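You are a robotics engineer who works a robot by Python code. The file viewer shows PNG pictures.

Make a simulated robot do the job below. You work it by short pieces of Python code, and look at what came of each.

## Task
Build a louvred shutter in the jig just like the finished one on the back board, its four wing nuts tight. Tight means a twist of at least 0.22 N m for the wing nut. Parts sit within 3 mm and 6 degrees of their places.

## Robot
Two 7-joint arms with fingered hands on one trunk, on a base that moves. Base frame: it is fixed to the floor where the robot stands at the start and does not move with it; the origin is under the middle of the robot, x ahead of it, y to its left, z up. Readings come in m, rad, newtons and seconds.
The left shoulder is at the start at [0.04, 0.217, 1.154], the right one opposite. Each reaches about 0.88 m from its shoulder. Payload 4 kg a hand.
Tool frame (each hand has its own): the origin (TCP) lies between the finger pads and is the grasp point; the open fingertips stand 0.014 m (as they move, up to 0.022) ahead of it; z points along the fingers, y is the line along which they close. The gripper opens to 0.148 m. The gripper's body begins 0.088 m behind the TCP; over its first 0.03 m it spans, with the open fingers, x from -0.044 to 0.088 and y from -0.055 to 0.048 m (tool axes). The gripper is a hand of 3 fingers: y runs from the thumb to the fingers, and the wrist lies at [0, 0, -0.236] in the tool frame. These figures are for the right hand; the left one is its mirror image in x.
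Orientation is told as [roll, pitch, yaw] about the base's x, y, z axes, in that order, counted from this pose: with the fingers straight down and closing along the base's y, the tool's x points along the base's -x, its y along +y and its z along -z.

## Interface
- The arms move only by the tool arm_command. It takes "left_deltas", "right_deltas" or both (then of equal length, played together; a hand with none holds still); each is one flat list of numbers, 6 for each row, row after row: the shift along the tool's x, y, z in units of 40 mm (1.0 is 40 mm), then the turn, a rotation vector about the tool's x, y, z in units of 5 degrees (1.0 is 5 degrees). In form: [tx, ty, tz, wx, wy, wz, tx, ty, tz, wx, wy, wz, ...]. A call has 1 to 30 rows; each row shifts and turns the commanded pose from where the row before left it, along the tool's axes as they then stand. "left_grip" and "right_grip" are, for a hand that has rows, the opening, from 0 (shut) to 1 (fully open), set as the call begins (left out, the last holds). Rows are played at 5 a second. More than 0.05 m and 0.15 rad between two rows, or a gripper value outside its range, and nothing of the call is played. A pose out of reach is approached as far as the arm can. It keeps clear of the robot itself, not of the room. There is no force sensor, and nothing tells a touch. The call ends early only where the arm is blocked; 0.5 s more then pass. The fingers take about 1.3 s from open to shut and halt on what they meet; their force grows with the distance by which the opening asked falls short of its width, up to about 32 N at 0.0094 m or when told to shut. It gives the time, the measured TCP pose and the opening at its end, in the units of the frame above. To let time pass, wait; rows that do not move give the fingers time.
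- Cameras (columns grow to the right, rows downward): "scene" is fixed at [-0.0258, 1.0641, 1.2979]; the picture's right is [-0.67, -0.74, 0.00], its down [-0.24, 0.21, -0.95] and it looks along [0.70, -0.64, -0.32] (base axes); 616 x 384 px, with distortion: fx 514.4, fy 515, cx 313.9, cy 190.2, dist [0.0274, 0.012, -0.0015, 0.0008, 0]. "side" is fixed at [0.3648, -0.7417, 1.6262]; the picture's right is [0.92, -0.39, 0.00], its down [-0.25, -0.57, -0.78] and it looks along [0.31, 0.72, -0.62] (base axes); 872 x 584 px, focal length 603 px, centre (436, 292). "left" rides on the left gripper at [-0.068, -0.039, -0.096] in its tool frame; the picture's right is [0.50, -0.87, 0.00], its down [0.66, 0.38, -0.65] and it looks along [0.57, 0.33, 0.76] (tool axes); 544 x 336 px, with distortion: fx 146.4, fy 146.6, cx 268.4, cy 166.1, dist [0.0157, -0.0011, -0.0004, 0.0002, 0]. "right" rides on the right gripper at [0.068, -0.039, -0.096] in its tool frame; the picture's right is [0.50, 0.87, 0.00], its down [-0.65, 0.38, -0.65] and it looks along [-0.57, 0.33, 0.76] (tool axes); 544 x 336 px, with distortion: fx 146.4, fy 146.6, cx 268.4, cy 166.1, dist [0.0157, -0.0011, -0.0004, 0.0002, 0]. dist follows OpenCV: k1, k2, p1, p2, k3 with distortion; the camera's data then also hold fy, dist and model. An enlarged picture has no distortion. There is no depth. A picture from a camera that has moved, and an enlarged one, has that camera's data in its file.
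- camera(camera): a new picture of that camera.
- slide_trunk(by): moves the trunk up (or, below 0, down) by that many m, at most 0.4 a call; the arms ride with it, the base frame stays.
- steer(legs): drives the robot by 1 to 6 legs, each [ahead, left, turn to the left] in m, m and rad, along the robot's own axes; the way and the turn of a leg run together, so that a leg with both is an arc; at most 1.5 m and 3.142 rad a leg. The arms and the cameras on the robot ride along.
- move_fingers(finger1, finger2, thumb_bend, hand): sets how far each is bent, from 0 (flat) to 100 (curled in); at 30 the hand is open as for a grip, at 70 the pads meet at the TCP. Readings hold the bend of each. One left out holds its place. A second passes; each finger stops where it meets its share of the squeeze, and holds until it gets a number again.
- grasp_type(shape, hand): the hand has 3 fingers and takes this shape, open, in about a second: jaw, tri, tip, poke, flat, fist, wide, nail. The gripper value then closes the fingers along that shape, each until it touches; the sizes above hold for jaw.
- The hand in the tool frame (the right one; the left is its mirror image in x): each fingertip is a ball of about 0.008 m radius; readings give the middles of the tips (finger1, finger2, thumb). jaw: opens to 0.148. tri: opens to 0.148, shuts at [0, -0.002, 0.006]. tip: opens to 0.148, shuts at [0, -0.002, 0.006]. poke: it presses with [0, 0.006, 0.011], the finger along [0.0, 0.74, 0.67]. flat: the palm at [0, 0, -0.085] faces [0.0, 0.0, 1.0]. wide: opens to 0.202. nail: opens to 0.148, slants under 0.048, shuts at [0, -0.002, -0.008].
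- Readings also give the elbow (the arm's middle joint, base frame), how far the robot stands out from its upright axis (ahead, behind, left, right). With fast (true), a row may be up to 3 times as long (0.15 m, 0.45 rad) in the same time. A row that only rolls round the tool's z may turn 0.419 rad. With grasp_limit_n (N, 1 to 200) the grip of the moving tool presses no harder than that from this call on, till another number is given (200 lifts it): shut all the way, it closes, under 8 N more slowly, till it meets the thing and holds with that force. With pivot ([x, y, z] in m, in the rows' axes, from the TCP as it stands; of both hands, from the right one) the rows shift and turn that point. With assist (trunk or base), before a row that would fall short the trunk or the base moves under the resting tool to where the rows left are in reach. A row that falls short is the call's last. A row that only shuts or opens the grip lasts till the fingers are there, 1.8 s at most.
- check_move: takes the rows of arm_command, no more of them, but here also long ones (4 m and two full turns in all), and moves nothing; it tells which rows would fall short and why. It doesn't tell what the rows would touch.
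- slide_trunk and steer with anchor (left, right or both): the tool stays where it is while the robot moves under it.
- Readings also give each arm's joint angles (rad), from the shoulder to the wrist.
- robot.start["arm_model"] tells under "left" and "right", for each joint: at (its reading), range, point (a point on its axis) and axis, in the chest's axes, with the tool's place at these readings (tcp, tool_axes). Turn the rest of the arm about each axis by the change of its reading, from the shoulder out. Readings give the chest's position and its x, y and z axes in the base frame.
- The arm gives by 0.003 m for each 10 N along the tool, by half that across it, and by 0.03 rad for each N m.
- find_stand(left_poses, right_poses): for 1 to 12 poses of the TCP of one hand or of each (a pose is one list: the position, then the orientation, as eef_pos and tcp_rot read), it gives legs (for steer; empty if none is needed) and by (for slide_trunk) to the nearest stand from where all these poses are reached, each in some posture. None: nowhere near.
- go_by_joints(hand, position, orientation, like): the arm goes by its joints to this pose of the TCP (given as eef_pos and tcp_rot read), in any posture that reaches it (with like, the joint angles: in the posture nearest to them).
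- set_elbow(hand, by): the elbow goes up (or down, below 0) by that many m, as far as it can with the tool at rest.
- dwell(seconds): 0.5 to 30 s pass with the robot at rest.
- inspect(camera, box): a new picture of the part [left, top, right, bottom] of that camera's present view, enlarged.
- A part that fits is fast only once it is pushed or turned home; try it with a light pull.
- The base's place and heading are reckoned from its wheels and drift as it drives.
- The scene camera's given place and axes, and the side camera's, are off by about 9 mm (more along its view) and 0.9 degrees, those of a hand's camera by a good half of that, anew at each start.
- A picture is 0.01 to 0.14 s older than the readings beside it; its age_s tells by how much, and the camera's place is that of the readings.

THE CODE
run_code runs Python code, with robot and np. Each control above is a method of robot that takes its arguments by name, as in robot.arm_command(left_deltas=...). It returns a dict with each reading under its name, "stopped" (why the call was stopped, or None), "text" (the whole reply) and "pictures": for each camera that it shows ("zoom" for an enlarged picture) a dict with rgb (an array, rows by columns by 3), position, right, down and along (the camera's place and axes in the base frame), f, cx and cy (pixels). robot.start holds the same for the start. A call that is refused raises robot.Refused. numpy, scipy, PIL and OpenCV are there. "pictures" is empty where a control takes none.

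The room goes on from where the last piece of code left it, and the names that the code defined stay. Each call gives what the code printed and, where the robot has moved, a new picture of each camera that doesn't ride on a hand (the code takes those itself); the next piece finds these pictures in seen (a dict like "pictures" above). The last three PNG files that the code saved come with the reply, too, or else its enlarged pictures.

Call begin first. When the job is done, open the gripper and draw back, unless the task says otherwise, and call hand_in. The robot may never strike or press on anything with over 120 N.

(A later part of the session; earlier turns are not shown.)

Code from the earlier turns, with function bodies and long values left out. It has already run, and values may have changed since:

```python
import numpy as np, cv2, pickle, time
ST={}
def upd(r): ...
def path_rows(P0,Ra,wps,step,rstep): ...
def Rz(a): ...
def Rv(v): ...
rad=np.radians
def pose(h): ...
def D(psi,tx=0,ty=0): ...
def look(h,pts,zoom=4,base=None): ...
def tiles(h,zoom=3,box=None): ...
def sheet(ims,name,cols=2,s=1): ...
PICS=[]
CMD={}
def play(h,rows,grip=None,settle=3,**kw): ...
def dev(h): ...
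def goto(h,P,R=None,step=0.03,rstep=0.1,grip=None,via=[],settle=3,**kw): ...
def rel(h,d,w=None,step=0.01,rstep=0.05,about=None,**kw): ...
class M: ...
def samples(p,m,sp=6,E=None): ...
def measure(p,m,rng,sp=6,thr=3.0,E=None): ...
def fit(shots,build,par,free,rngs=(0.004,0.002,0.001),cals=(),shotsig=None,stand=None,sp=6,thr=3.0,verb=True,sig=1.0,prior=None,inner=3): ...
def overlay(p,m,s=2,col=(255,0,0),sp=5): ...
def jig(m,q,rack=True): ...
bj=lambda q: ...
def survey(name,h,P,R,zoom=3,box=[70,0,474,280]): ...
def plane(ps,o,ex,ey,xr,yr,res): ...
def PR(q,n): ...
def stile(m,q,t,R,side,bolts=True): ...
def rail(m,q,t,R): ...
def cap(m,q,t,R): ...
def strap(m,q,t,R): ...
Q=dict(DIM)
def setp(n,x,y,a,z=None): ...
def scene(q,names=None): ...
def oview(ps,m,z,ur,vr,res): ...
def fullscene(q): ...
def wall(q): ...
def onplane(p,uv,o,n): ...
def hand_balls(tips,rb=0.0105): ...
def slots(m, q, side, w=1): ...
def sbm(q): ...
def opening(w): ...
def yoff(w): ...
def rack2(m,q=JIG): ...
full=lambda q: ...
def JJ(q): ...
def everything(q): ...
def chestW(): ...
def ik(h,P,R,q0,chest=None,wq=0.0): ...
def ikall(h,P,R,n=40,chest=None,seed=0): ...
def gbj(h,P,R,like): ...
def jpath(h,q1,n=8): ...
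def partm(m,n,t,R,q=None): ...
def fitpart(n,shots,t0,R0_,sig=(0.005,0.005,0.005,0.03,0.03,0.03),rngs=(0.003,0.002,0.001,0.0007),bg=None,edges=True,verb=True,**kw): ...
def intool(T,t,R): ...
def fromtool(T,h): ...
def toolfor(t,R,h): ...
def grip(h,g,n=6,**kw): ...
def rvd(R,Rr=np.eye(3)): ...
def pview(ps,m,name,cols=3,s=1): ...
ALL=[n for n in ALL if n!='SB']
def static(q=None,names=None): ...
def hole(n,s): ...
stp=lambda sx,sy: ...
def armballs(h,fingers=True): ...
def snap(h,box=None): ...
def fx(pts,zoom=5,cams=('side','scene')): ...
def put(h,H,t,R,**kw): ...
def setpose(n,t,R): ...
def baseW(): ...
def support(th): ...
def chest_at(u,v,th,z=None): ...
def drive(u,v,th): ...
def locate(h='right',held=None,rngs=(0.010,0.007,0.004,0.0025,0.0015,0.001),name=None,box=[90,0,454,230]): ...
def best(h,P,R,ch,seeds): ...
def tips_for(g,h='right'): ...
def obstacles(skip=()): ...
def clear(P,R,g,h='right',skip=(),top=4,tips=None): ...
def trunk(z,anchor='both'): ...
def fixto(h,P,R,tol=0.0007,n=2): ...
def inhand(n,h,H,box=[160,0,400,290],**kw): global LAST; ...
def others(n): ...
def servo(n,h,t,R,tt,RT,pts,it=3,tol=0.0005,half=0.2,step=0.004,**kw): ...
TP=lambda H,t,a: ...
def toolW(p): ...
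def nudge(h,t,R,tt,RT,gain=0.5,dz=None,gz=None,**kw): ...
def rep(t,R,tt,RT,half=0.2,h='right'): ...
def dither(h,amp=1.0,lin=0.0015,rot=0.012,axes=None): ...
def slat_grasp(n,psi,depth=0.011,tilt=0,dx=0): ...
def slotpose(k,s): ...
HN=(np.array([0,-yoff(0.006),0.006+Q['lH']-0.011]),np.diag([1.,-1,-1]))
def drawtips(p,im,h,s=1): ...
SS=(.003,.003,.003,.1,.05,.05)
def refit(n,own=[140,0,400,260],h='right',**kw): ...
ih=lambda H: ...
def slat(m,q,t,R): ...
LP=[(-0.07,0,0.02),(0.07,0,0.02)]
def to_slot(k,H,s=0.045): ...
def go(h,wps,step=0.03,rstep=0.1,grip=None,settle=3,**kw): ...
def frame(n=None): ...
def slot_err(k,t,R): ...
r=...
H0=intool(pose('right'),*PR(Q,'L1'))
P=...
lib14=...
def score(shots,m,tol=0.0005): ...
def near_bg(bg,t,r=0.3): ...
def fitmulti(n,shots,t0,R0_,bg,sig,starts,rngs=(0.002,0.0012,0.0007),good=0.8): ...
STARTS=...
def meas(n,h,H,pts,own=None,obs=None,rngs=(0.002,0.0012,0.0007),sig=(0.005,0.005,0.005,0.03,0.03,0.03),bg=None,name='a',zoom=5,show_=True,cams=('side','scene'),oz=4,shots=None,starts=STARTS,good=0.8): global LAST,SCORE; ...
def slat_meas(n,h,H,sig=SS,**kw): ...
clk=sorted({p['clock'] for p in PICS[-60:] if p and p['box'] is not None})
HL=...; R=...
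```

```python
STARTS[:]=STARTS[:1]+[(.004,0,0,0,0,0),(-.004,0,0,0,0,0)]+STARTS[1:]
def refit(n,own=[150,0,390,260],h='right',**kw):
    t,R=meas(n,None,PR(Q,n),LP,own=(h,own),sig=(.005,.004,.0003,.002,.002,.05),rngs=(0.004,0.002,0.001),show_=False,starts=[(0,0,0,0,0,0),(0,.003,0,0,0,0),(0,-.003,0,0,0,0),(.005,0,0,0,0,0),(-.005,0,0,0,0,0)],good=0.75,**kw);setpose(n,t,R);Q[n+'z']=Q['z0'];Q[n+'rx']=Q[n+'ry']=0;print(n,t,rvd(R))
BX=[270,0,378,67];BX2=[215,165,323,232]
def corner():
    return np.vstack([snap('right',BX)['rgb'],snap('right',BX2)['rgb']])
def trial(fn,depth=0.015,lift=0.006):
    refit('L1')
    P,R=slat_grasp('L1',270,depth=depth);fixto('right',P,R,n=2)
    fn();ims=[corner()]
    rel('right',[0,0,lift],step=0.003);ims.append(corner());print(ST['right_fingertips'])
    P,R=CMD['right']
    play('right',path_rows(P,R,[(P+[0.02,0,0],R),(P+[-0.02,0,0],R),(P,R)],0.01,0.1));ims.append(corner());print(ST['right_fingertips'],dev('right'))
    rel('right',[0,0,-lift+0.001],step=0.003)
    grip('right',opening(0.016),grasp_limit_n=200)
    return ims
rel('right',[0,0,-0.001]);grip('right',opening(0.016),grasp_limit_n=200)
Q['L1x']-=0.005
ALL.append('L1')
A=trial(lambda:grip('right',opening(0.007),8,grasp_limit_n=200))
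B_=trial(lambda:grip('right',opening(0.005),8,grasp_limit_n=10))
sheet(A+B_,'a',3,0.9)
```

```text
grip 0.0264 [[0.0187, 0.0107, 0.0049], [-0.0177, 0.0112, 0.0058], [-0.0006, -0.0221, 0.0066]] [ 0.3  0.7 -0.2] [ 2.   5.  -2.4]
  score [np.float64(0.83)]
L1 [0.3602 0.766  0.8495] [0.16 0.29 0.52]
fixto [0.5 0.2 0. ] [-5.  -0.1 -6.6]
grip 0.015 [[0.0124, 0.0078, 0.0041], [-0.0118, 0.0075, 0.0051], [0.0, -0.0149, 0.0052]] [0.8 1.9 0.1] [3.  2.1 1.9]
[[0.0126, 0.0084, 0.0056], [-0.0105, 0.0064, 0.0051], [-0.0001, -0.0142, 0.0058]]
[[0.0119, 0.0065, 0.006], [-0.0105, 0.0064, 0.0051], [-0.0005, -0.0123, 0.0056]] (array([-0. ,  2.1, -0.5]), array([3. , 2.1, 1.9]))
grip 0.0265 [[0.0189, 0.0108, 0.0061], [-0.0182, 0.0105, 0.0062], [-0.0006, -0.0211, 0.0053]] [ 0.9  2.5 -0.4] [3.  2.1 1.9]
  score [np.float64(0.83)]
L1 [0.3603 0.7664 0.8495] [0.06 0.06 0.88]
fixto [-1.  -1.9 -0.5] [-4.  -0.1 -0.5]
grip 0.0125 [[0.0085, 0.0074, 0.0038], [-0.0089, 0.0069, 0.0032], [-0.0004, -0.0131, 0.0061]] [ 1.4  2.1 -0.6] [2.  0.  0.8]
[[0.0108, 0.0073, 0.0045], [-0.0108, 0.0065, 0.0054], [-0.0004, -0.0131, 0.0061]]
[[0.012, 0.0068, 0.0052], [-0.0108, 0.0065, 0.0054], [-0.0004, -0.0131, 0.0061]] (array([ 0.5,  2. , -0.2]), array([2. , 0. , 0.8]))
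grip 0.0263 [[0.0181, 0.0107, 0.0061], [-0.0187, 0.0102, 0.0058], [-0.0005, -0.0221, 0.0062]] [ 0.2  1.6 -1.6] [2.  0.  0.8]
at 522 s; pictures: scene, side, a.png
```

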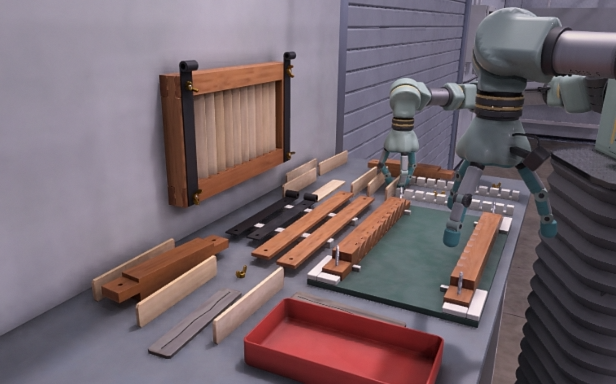

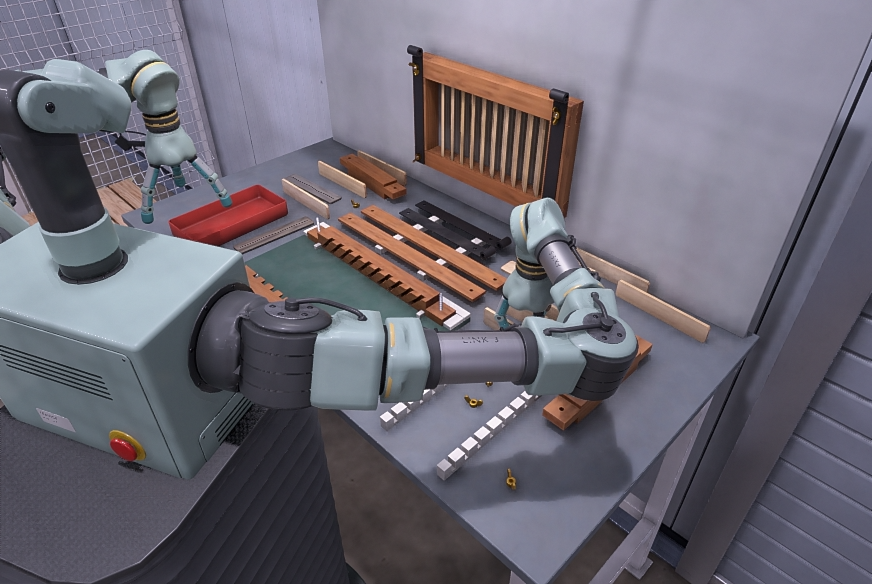

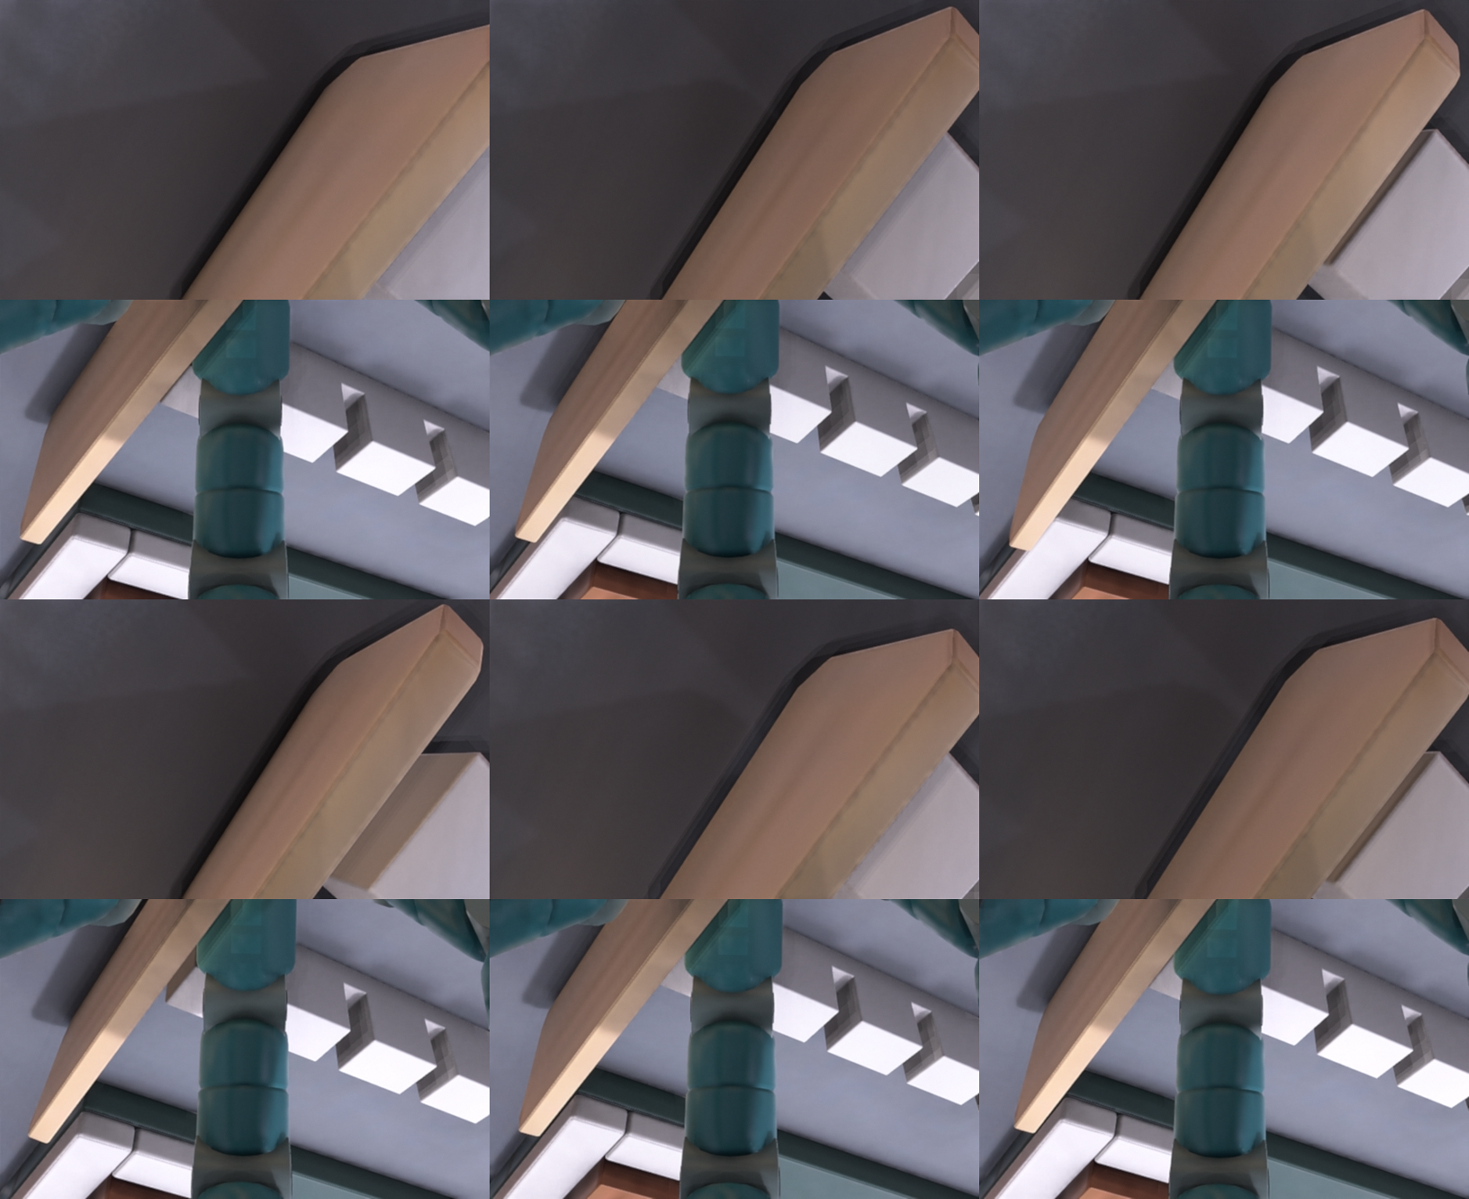

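```python
def flog(n,h='right'):
    for i in range(n):
        play(h,[[0]*6],settle=0);print('   ',ST['clock'],ST[h+'_opening'],ST[h+'_bend'],np.round(np.array(ST[h+'_fingertips'])*1000,1).tolist())
def fingers(h,f1=None,f2=None,th=None):
    a={k:float(v) for k,v in dict(finger1=f1,finger2=f2,thumb_bend=th).items() if v is not None}
    r=upd(robot.move_fingers(hand=h,**a));print('fingers',ST[h+'_bend'],np.round(np.array(ST[h+'_fingertips'])*1000,1).tolist());return r
refit('L1')
P,R=slat_grasp('L1',270,depth=0.015);fixto('right',P,R,n=2)
play('right',[[0]*6],grip=opening(0.006),settle=0);flog(12)
grip('right',opening(0.016))
rel('right',[0,0,0.05])
for b in((60,60,60),(60,60,70),(60,60,80),(60,60,90),(55,55,65)):
    fingers('right',*b)
```

```text
score [np.float64(0.83)]
L1 [0.3601 0.7681 0.8496] [0.04 0.08 1.  ]
fixto [ 0.1 -0.6  0.2] [13.1 -3.8  3.6]
    525.7 0.0144 [68.0, 68.0, 65.0] [[9.7, 6.1, 4.9], [-10.4, 5.9, 4.1], [-0.5, -13.9, 5.0]]
    526.5 0.0126 [70.0, 70.0, 66.0] [[8.1, 6.0, 4.3], [-7.5, 6.4, 4.0], [-0.5, -13.9, 5.0]]
    527.3 0.0134 [68.0, 68.0, 66.0] [[9.5, 7.2, 5.9], [-11.0, 5.9, 5.2], [-0.3, -15.6, 5.0]]
    527.7 0.0133 [68.0, 68.0, 66.0] [[9.5, 7.2, 5.9], [-11.0, 5.9, 5.2], [-0.3, -15.6, 5.0]]
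    528.0 0.0134 [68.0, 68.0, 66.0] [[9.5, 7.2, 5.9], [-11.0, 5.9, 5.2], [-0.3, -15.6, 5.0]]
    528.3 0.0134 [68.0, 68.0, 66.0] [[9.5, 7.2, 5.9], [-11.0, 5.9, 5.2], [-0.3, -15.6, 5.0]]
    528.6 0.0134 [68.0, 68.0, 66.0] [[9.5, 7.2, 5.9], [-11.0, 5.9, 5.2], [-0.3, -15.6, 5.0]]
    528.9 0.0134 [68.0, 68.0, 66.0] [[9.5, 7.2, 5.9], [-11.0, 5.9, 5.2], [-0.3, -15.6, 5.0]]
    529.2 0.0134 [68.0, 68.0, 66.0] [[9.5, 7.2, 5.9], [-11.0, 5.9, 5.2], [-0.3, -15.6, 5.0]]
    529.5 0.0134 [68.0, 68.0, 66.0] [[9.5, 7.2, 5.9], [-11.0, 5.9, 5.2], [-0.3, -15.6, 5.0]]
    529.8 0.0134 [68.0, 68.0, 66.0] [[9.5, 7.2, 5.9], [-11.0, 5.9, 5.2], [-0.3, -15.6, 5.0]]
    530.1 0.0134 [68.0, 68.0, 66.0] [[9.5, 7.2, 5.9], [-11.0, 5.9, 5.2], [-0.3, -15.6, 5.0]]
grip 0.026 [[0.0178, 0.0107, 0.006], [-0.0175, 0.0097, 0.0059], [-0.0005, -0.021, 0.0065]] [ 0.7  1.7 -0.5] [-5.1  3.9 -4.4]
fingers [60.0, 60.0, 60.0] [[23.1, 13.6, 6.4], [-23.7, 13.2, 5.8], [0.0, -26.1, 6.4]]
fingers [60.0, 60.0, 70.0] [[23.1, 13.6, 6.4], [-23.7, 13.2, 5.8], [0.2, -8.6, 5.3]]
fingers [60.0, 60.0, 85.0] [[23.1, 13.6, 6.4], [-23.7, 13.2, 5.8], [-0.1, 11.3, -12.9]]
fingers [60.0, 60.0, 92.0] [[23.1, 13.6, 6.4], [-23.7, 13.2, 5.8], [-0.2, 22.4, -22.0]]
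fingers [55.0, 55.0, 65.0] [[30.6, 18.7, 6.2], [-31.1, 17.2, 6.4], [0.4, -16.6, 5.9]]
at 539 s; pictures: scene, side, 1140_zoom.png, 1141_zoom.png, 1142_zoom.png
```

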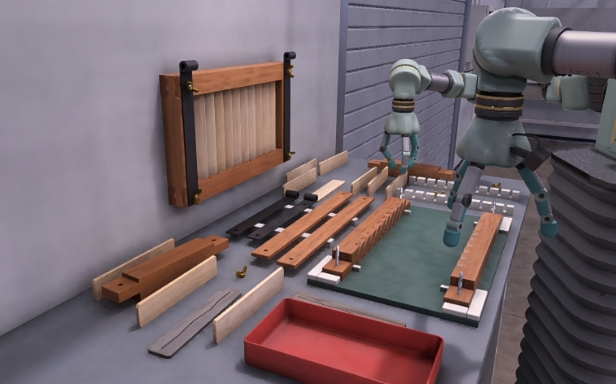

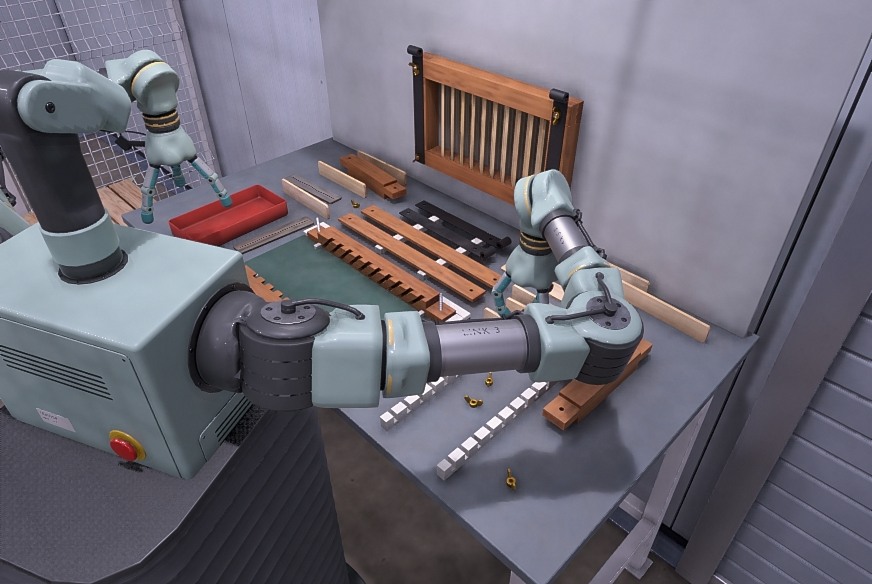

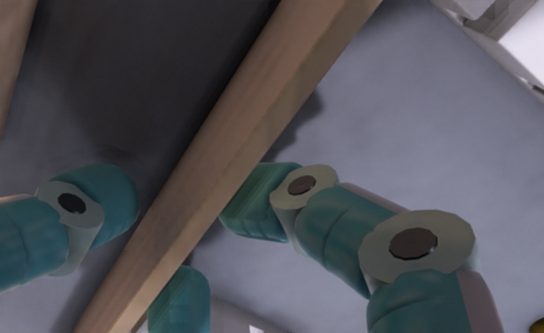

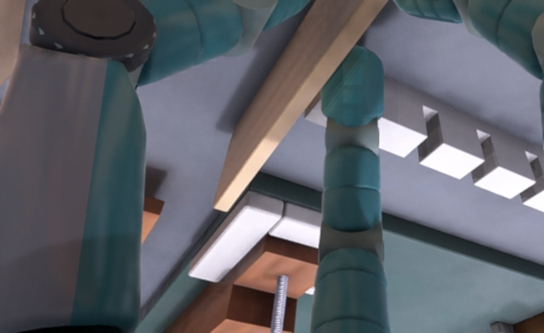

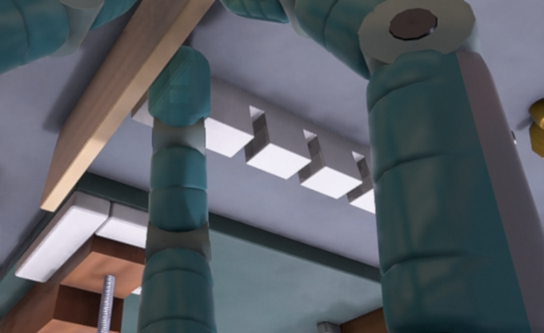

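```python
def trial(fn,depth=0.015,lift=0.006,yo=None):
    refit('L1')
    P,R=slat_grasp('L1',270,depth=depth)
    if yo is not None: P=P+R[:,1]*(yo-yoff(0.006))
    goto('right',P,R,step=0.01);fixto('right',P,R,n=1)
    fn();H=intool(pose('right'),*PR(Q,'L1'));print('  start',np.round(H[0]*1000,1))
    rel('right',[0,0,lift],step=0.003)
    kw=dict(rngs=(0.003,0.0015,0.0007),good=0.78,bg=others('L1'))
    t,R,H=slat_meas('L1','right',H,**kw);print('  z',t[2])
    P,R=CMD['right']
    for st in(0.008,0.025):
        play('right',path_rows(P,R,[(P+[0.025,0,0.002],R),(P+[-0.025,0,0.002],R),(P,R)],st,0.1))
        t,R_,H=slat_meas('L1','right',H,**kw);print('  z',t[2])
    rel('right',[0,0,Q['z0']+0.0005-t[2]],step=0.002)
    Q['L1x'],Q['L1y']=t[:2]
grip('right',opening(0.016))
trial(lambda:grip('right',opening(0.0045),10,grasp_limit_n=200))
grip('right',opening(0.016))
```

```text
grip 0.0255 [[0.0168, 0.0101, 0.0049], [-0.0169, 0.0104, 0.0054], [0.0003, -0.0209, 0.0062]] [ 0.6  1.7 -0.3] [-5.1  3.9 -4.4]
  score [np.float64(0.85)]
L1 [0.3606 0.7679 0.8496] [ 0.02 -0.    1.07]
fixto [-0.4  0.1  0.6] [1.  1.  2.9]
grip 0.0113 [[0.0101, 0.0072, 0.0043], [-0.0102, 0.0074, 0.0054], [0.0, -0.0127, 0.0061]] [ 1.1  2.1 -0.7] [-2.  -2.  -4.8]
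  start [-0.5 -3.6 29. ]
  score [np.float64(0.82)]
  in hand [-0.1 -3.  31.5] [ 0.87 -1.05 -0.09] [[0.0101, 0.0072, 0.0043], [-0.0102, 0.0074, 0.0054], [0.0, -0.0127, 0.0061]]
  z 0.8542476772077952
  score [np.float64(0.81)]
  in hand [-0.1 -3.  31.6] [ 0.92 -1.09 -0.05] [[0.0101, 0.0072, 0.0043], [-0.0102, 0.0074, 0.0054], [0.0, -0.0127, 0.0061]]
  z 0.853633550948172
  score [np.float64(0.82)]
  in hand [-0.1 -3.  31.5] [ 0.89 -1.04 -0.07] [[0.0101, 0.0072, 0.0043], [-0.0102, 0.0074, 0.0054], [0.0, -0.0127, 0.0061]]
  z 0.8538215130107154
grip 0.0255 [[0.0182, 0.0103, 0.0061], [-0.0177, 0.0104, 0.0061], [0.0001, -0.0205, 0.0055]] [-0.2  1.8  0.1] [-4.  -1.1  2.2]
at 556 s; pictures: scene, side, a.png
```

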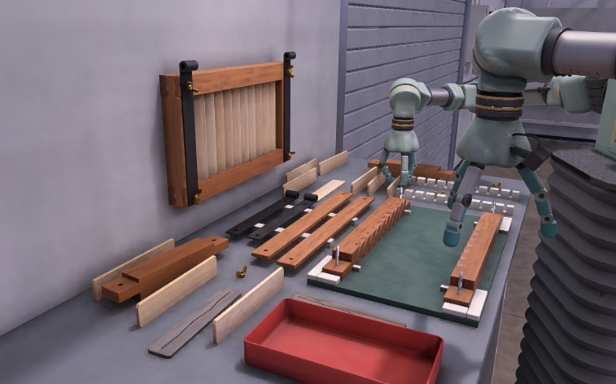

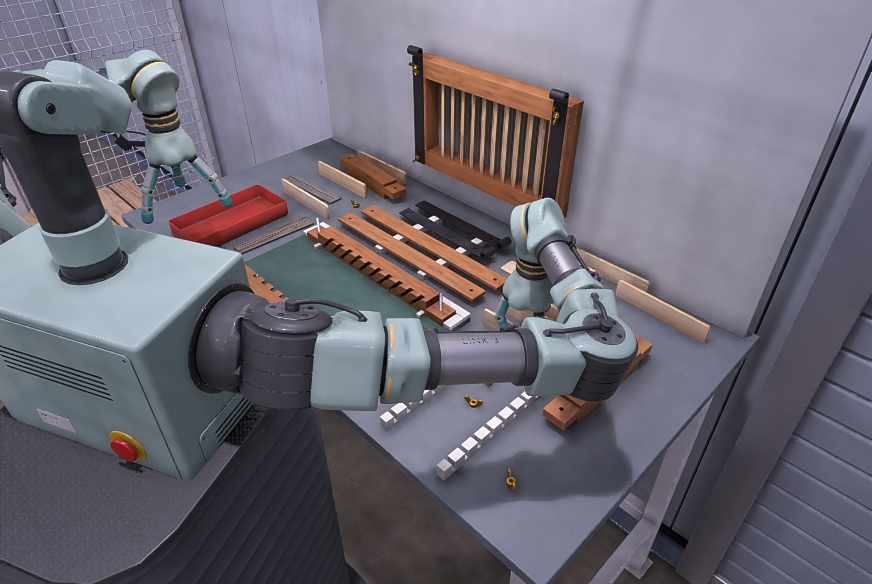

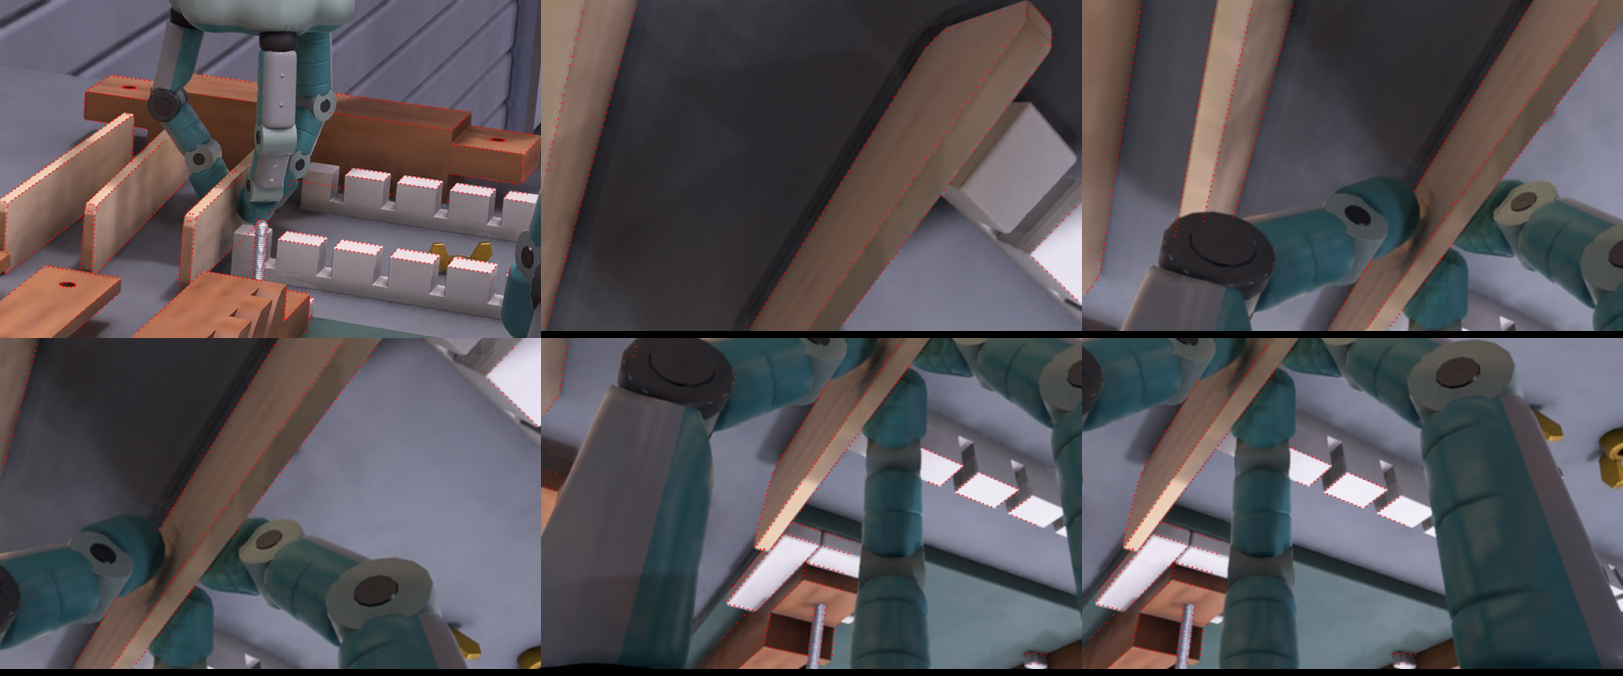

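```python
KW=dict(rngs=(0.003,0.0015,0.0007),good=0.78)
def pick_slat(n,psi=270,depth=0.015,tilt=0,dx=0,pre=0.016,approach=True):
    P,R=slat_grasp(n,psi,depth,tilt,dx)
    if approach:
        P0,Ra=CMD['right']
        go('right',[(np.array([P0[0],P0[1],max(P0[2],0.98)]),Ra),(P-R[:,2]*0.09,R),(P-R[:,2]*0.035,R,0.015)],grip=opening(pre),settle=4)
        refit(n);P,R=slat_grasp(n,psi,depth,tilt,dx)
        print('clear',clear(P,R,opening(pre),skip=(n,)))
        fixto('right',P-R[:,2]*0.035,R,n=1)
        rel('right',R[:,2]*0.035,step=0.007)
    fixto('right',P,R,n=1,tol=0.001)
    grip('right',opening(0.0045),10,grasp_limit_n=200)
    t,Rs=PR(Q,n)
    if (Rs.T@R)[0,0]<0: Rs=Rs@Rz(np.pi)
    H=intool(pose('right'),t,Rs);ALL.remove(n)
    rel('right',[0,0,0.007],step=0.003)
    t,R,H=slat_meas(n,'right',H,**KW);print('  z',t[2],'score',SCORE)
    return H
def to_slot(k,H,s=0.045):
    P,R=CMD['right'];Pe,Re=toolfor(*slotpose(k,s),H)
    up=np.array([P[0],P[1],0.985]);mid=np.array([(P[0]+Pe[0])/2+0.03,min(P[1],0.74),0.99])
    wps=[(up,R,0.01),(mid,D(320)),(Pe+[0.03,0,0.06],Re),(Pe,Re,0.012)]
    go('right',wps,step=0.018,rstep=0.07,settle=4)
refit('L1')
HL=pick_slat('L1',approach=False)
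to_slot(1,HL);print(ST['right_fingertips'])
t,R,HL=slat_meas('L1','right',HL,obs='left',bg=frame('L1'),**KW)
e=slot_err(1,t,R)
```

```text
score [np.float64(0.83)]
L1 [0.361  0.7677 0.8495] [0.08 0.1  2.94]
fixto [-1.7 -0.7  0.1] [-4.9 -1.3  1.6]
grip 0.0118 [[0.0075, 0.0059, 0.004], [-0.0068, 0.0065, 0.0043], [0.0004, -0.0131, 0.0049]] [1.4 2.4 0.2] [1.  0.  0.6]
  score [np.float64(0.82)]
  in hand [-0.7 -2.3 32.5] [-2.31 -0.02 -0.07] [[0.0081, 0.006, 0.0048], [-0.0076, 0.006, 0.0047], [0.0, -0.0127, 0.0057]]
  z 0.8536380550973169 score 0.815425096084533
[[0.0094, 0.0073, 0.0046], [-0.0096, 0.0067, 0.0056], [-0.0006, -0.0139, 0.0052]]
  score [np.float64(0.68), np.float64(0.62), np.float64(0.62), np.float64(0.56), np.float64(0.54)]
  in hand [-0.3 -2.7 32.9] [-2.45  3.01  0.92] [[0.0094, 0.0073, 0.0046], [-0.0096, 0.0067, 0.0056], [-0.0006, -0.0139, 0.0052]]
  slot 1: ends (along,across,s) mm [ 2.2  1.  39. ] [ 1.9 -1.8 49.6] rot [-0.16 -3.2  -0.86] [-0.9  1.  -1. ] [2.6 1.2 1.3]
at 573 s; pictures: scene, side, a.png
```

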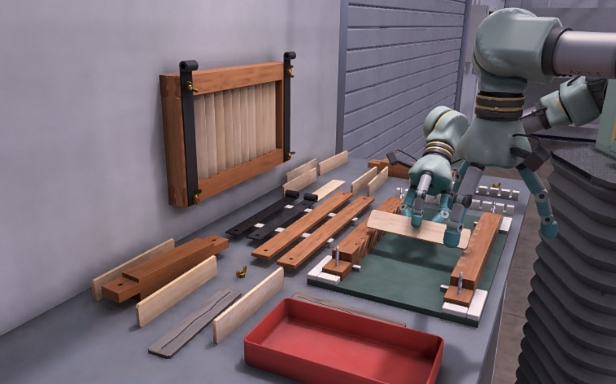

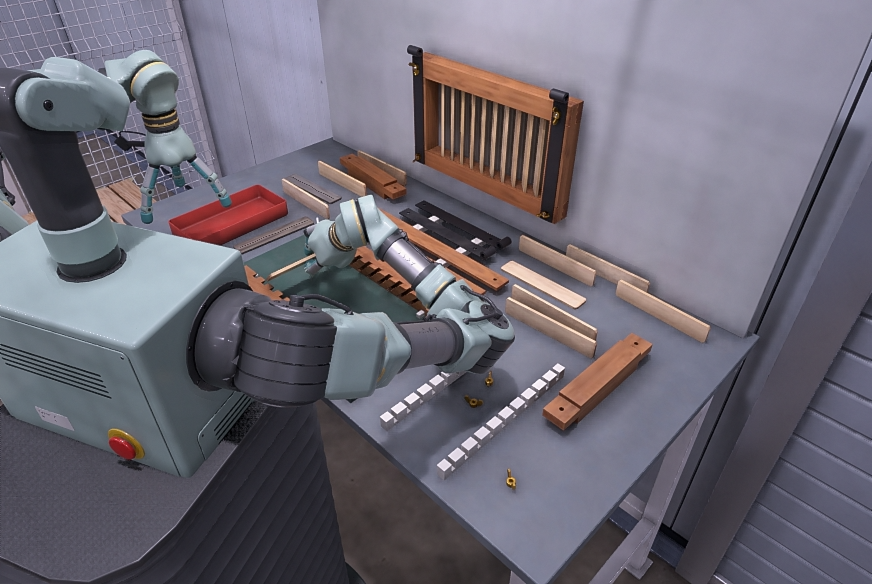

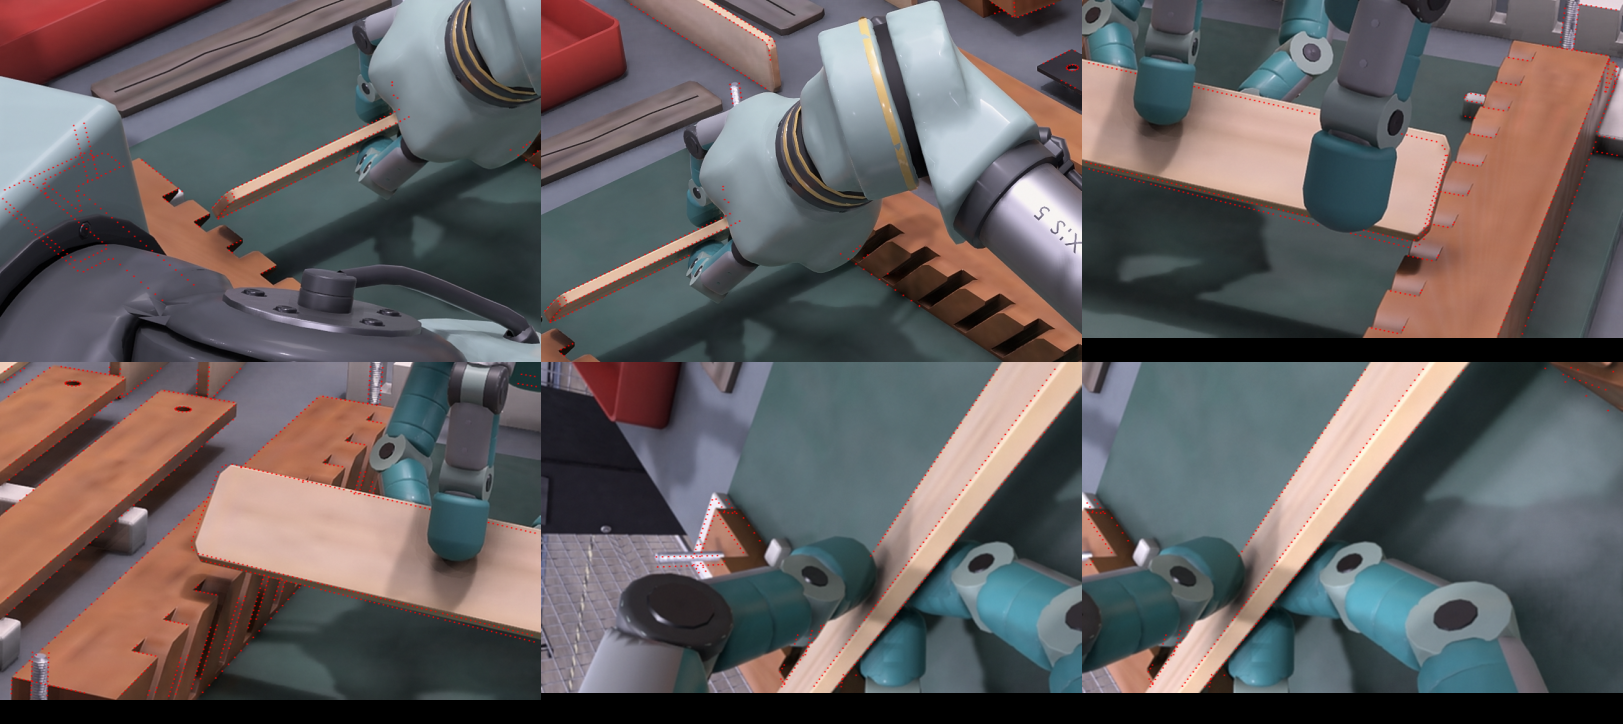

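```python
shots=LAST
print([np.round(s[0]['dp']*1000,1) for s in shots])
for s in shots:
    for p in s: p['dp']=None
t,R,H2=slat_meas('L1','right',(HL[0],np.diag([1.,-1,-1])@Rv([-0.04,0,0])),bg=frame('L1'),shots=shots,**KW)
slot_err(1,t,R);print([np.round(s[0]['dp']*1000,1) for s in shots])
m=frame('L1');partm(m,'L1',t,R);sheet([cv2.resize(overlay(p,m,1),(544,350),interpolation=cv2.INTER_AREA) for s in LAST for p in s],'a',3)
```

```text
[array([ 0., -0., -0., -0., -0.,  0.]), array([-0., -0., -0., -0.,  0., -0.]), array([ 0.7, -1. ,  0.7,  3.2, -0.8, -1.9]), array([-0.9, -1.5,  0.6,  1.2, -0.8,  0. ])]
  score [np.float64(0.68), np.float64(0.59), np.float64(0.57), np.float64(0.55), np.float64(0.55)]
  in hand [-0.3 -2.7 33.1] [-2.41  3.04  0.93] [[0.0094, 0.0073, 0.0046], [-0.0096, 0.0067, 0.0056], [-0.0006, -0.0139, 0.0052]]
  slot 1: ends (along,across,s) mm [ 2.2  1.  38.8] [ 1.9 -1.8 49.5] rot [-0.13 -3.23 -0.87] [-0.9  1.  -1. ] [2.6 1.2 1.3]
[array([ 0., -0., -0., -0., -0.,  0.]), array([-0., -0., -0., -0.,  0., -0.]), array([ 0.7, -1. ,  0.7,  3.1, -0.9, -1.9]), array([-0.9, -1.4,  0.5,  1.3, -0.8,  0. ])]
at 573 s; pictures: a.png
```

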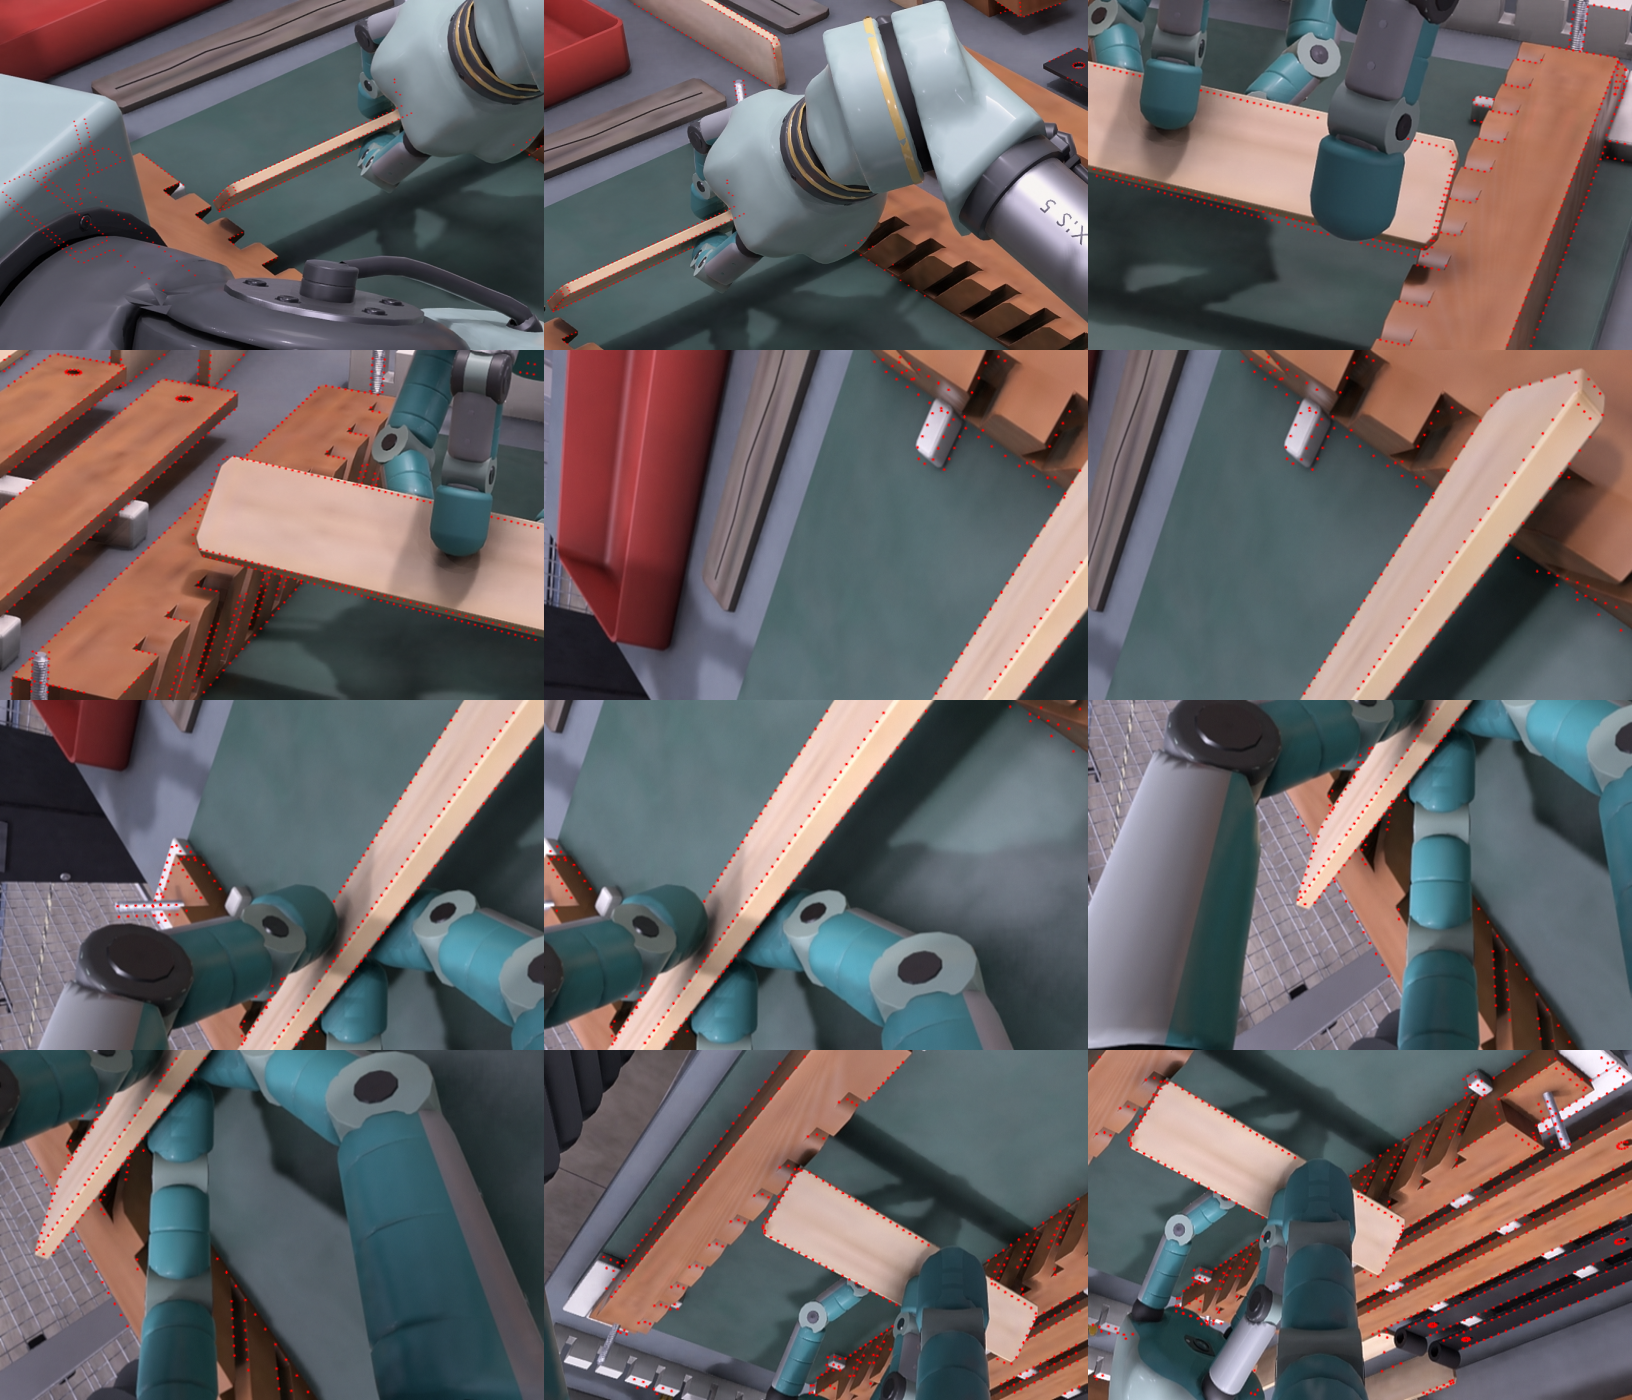

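```python
import inspect,types
names=[k for k,v in globals().items() if isinstance(v,types.FunctionType)]
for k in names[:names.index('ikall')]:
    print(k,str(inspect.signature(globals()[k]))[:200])
t,R,HL=slat_meas('L1','right',HL,obs='left',bg=frame('L1'),**KW)
slot_err(1,t,R)
print(HL)
```

```text
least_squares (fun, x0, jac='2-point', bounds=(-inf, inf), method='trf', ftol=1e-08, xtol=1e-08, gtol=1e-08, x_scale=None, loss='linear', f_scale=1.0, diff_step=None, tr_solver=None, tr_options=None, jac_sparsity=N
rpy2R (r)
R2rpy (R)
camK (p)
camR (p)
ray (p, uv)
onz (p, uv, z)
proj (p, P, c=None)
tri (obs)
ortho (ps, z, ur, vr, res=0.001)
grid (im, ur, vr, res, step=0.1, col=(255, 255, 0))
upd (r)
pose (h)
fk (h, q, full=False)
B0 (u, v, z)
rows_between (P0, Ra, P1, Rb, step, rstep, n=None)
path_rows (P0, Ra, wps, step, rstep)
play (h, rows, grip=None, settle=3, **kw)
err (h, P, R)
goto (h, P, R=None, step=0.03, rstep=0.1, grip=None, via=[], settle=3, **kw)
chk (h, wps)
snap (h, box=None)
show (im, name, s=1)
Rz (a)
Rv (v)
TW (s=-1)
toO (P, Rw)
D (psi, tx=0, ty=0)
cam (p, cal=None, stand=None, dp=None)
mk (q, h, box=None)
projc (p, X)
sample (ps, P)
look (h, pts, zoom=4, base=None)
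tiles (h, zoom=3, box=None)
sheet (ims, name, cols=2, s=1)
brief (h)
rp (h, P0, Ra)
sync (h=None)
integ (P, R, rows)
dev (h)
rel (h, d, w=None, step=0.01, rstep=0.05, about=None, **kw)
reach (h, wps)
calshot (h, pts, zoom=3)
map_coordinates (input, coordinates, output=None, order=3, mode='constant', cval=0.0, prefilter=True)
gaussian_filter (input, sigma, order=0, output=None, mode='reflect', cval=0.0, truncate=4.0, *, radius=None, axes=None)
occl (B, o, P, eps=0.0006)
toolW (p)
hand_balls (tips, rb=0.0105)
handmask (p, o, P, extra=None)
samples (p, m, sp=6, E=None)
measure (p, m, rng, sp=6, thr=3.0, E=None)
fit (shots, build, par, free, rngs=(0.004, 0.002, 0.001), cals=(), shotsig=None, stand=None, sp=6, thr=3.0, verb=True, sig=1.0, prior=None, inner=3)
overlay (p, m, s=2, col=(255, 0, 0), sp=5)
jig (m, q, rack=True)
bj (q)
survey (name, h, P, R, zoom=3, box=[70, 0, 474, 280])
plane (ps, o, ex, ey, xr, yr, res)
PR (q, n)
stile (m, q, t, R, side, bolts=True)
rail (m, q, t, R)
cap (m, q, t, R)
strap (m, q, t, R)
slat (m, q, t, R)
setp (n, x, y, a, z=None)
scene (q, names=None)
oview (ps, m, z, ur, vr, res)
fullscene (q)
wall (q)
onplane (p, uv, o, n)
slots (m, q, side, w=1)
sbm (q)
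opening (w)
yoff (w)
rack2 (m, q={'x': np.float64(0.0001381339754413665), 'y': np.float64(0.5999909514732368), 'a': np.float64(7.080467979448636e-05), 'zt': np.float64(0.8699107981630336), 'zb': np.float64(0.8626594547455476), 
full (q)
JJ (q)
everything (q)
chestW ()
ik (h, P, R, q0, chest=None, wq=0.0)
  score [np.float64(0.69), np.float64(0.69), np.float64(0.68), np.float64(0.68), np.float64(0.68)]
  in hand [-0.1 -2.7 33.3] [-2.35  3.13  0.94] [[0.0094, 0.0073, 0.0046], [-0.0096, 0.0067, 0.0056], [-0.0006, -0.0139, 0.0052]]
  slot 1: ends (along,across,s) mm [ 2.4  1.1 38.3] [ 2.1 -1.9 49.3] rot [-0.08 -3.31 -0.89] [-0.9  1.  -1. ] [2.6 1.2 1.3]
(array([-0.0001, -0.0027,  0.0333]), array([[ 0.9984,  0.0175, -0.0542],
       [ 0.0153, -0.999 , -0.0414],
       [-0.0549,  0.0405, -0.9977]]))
at 573 s; pictures: a.png
```

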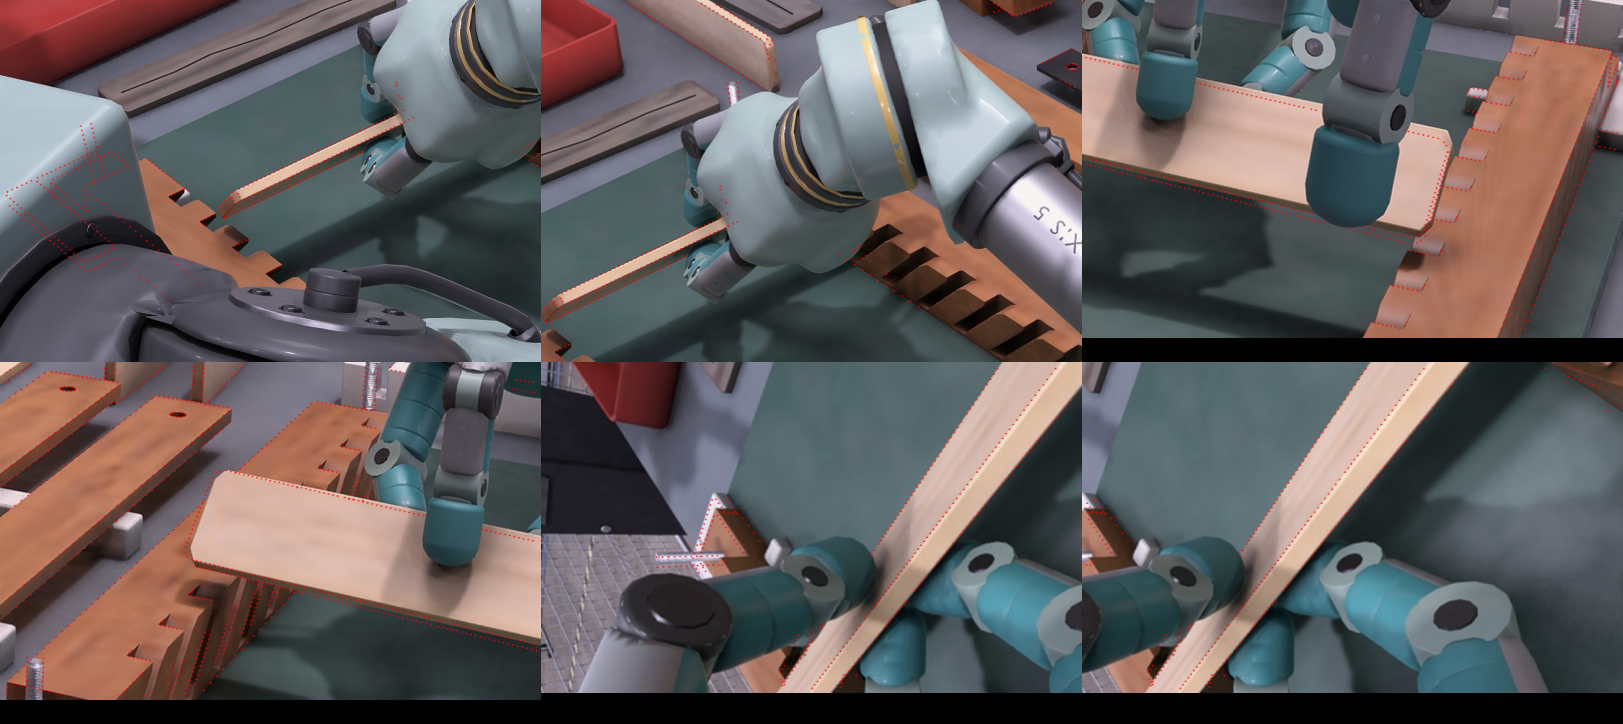

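```python
print(HN, type(LAST), SCORE)
for dp,dz in [(0.0,0.030),(0.02,0.031)]:
    H0=(np.array([0,-0.0027,dz]), Rv(np.array([0,dp,0]))@HN[1] if isinstance(HN,tuple) else None)
    t,R,H1=slat_meas('L1','right',H0,obs='left',bg=frame('L1'),**KW)
    slot_err(1,t,R)
```

```text
(array([ 0.    , -0.0037,  0.0339]), array([[ 1.,  0.,  0.],
       [ 0., -1.,  0.],
       [ 0.,  0., -1.]])) <class 'list'> 0.6887518994539354
  score [np.float64(0.64), np.float64(0.59), np.float64(0.55), np.float64(0.52), np.float64(0.49)]
  in hand [ 0.3 -2.5 34.4] [-1.88  1.78  1.38] [[0.0094, 0.0073, 0.0046], [-0.0096, 0.0067, 0.0056], [-0.0006, -0.0139, 0.0052]]
  slot 1: ends (along,across,s) mm [ 3.1  1.6 39.5] [ 2.9 -2.9 45.5] rot [ 0.39 -1.81 -1.37] [-0.9  1.  -1. ] [2.6 1.2 1.3]
  score [np.float64(0.66), np.float64(0.62), np.float64(0.62), np.float64(0.61), np.float64(0.6)]
  in hand [ 0.2 -2.5 34.2] [-2.01  2.17  1.26] [[0.0094, 0.0073, 0.0046], [-0.0096, 0.0067, 0.0056], [-0.0006, -0.0139, 0.0052]]
  slot 1: ends (along,across,s) mm [ 3.1  1.6 39.3] [ 2.9 -2.6 46.7] rot [ 0.25 -2.26 -1.24] [-0.9  1.  -1. ] [2.6 1.2 1.3]
at 573 s; pictures: a.png
```

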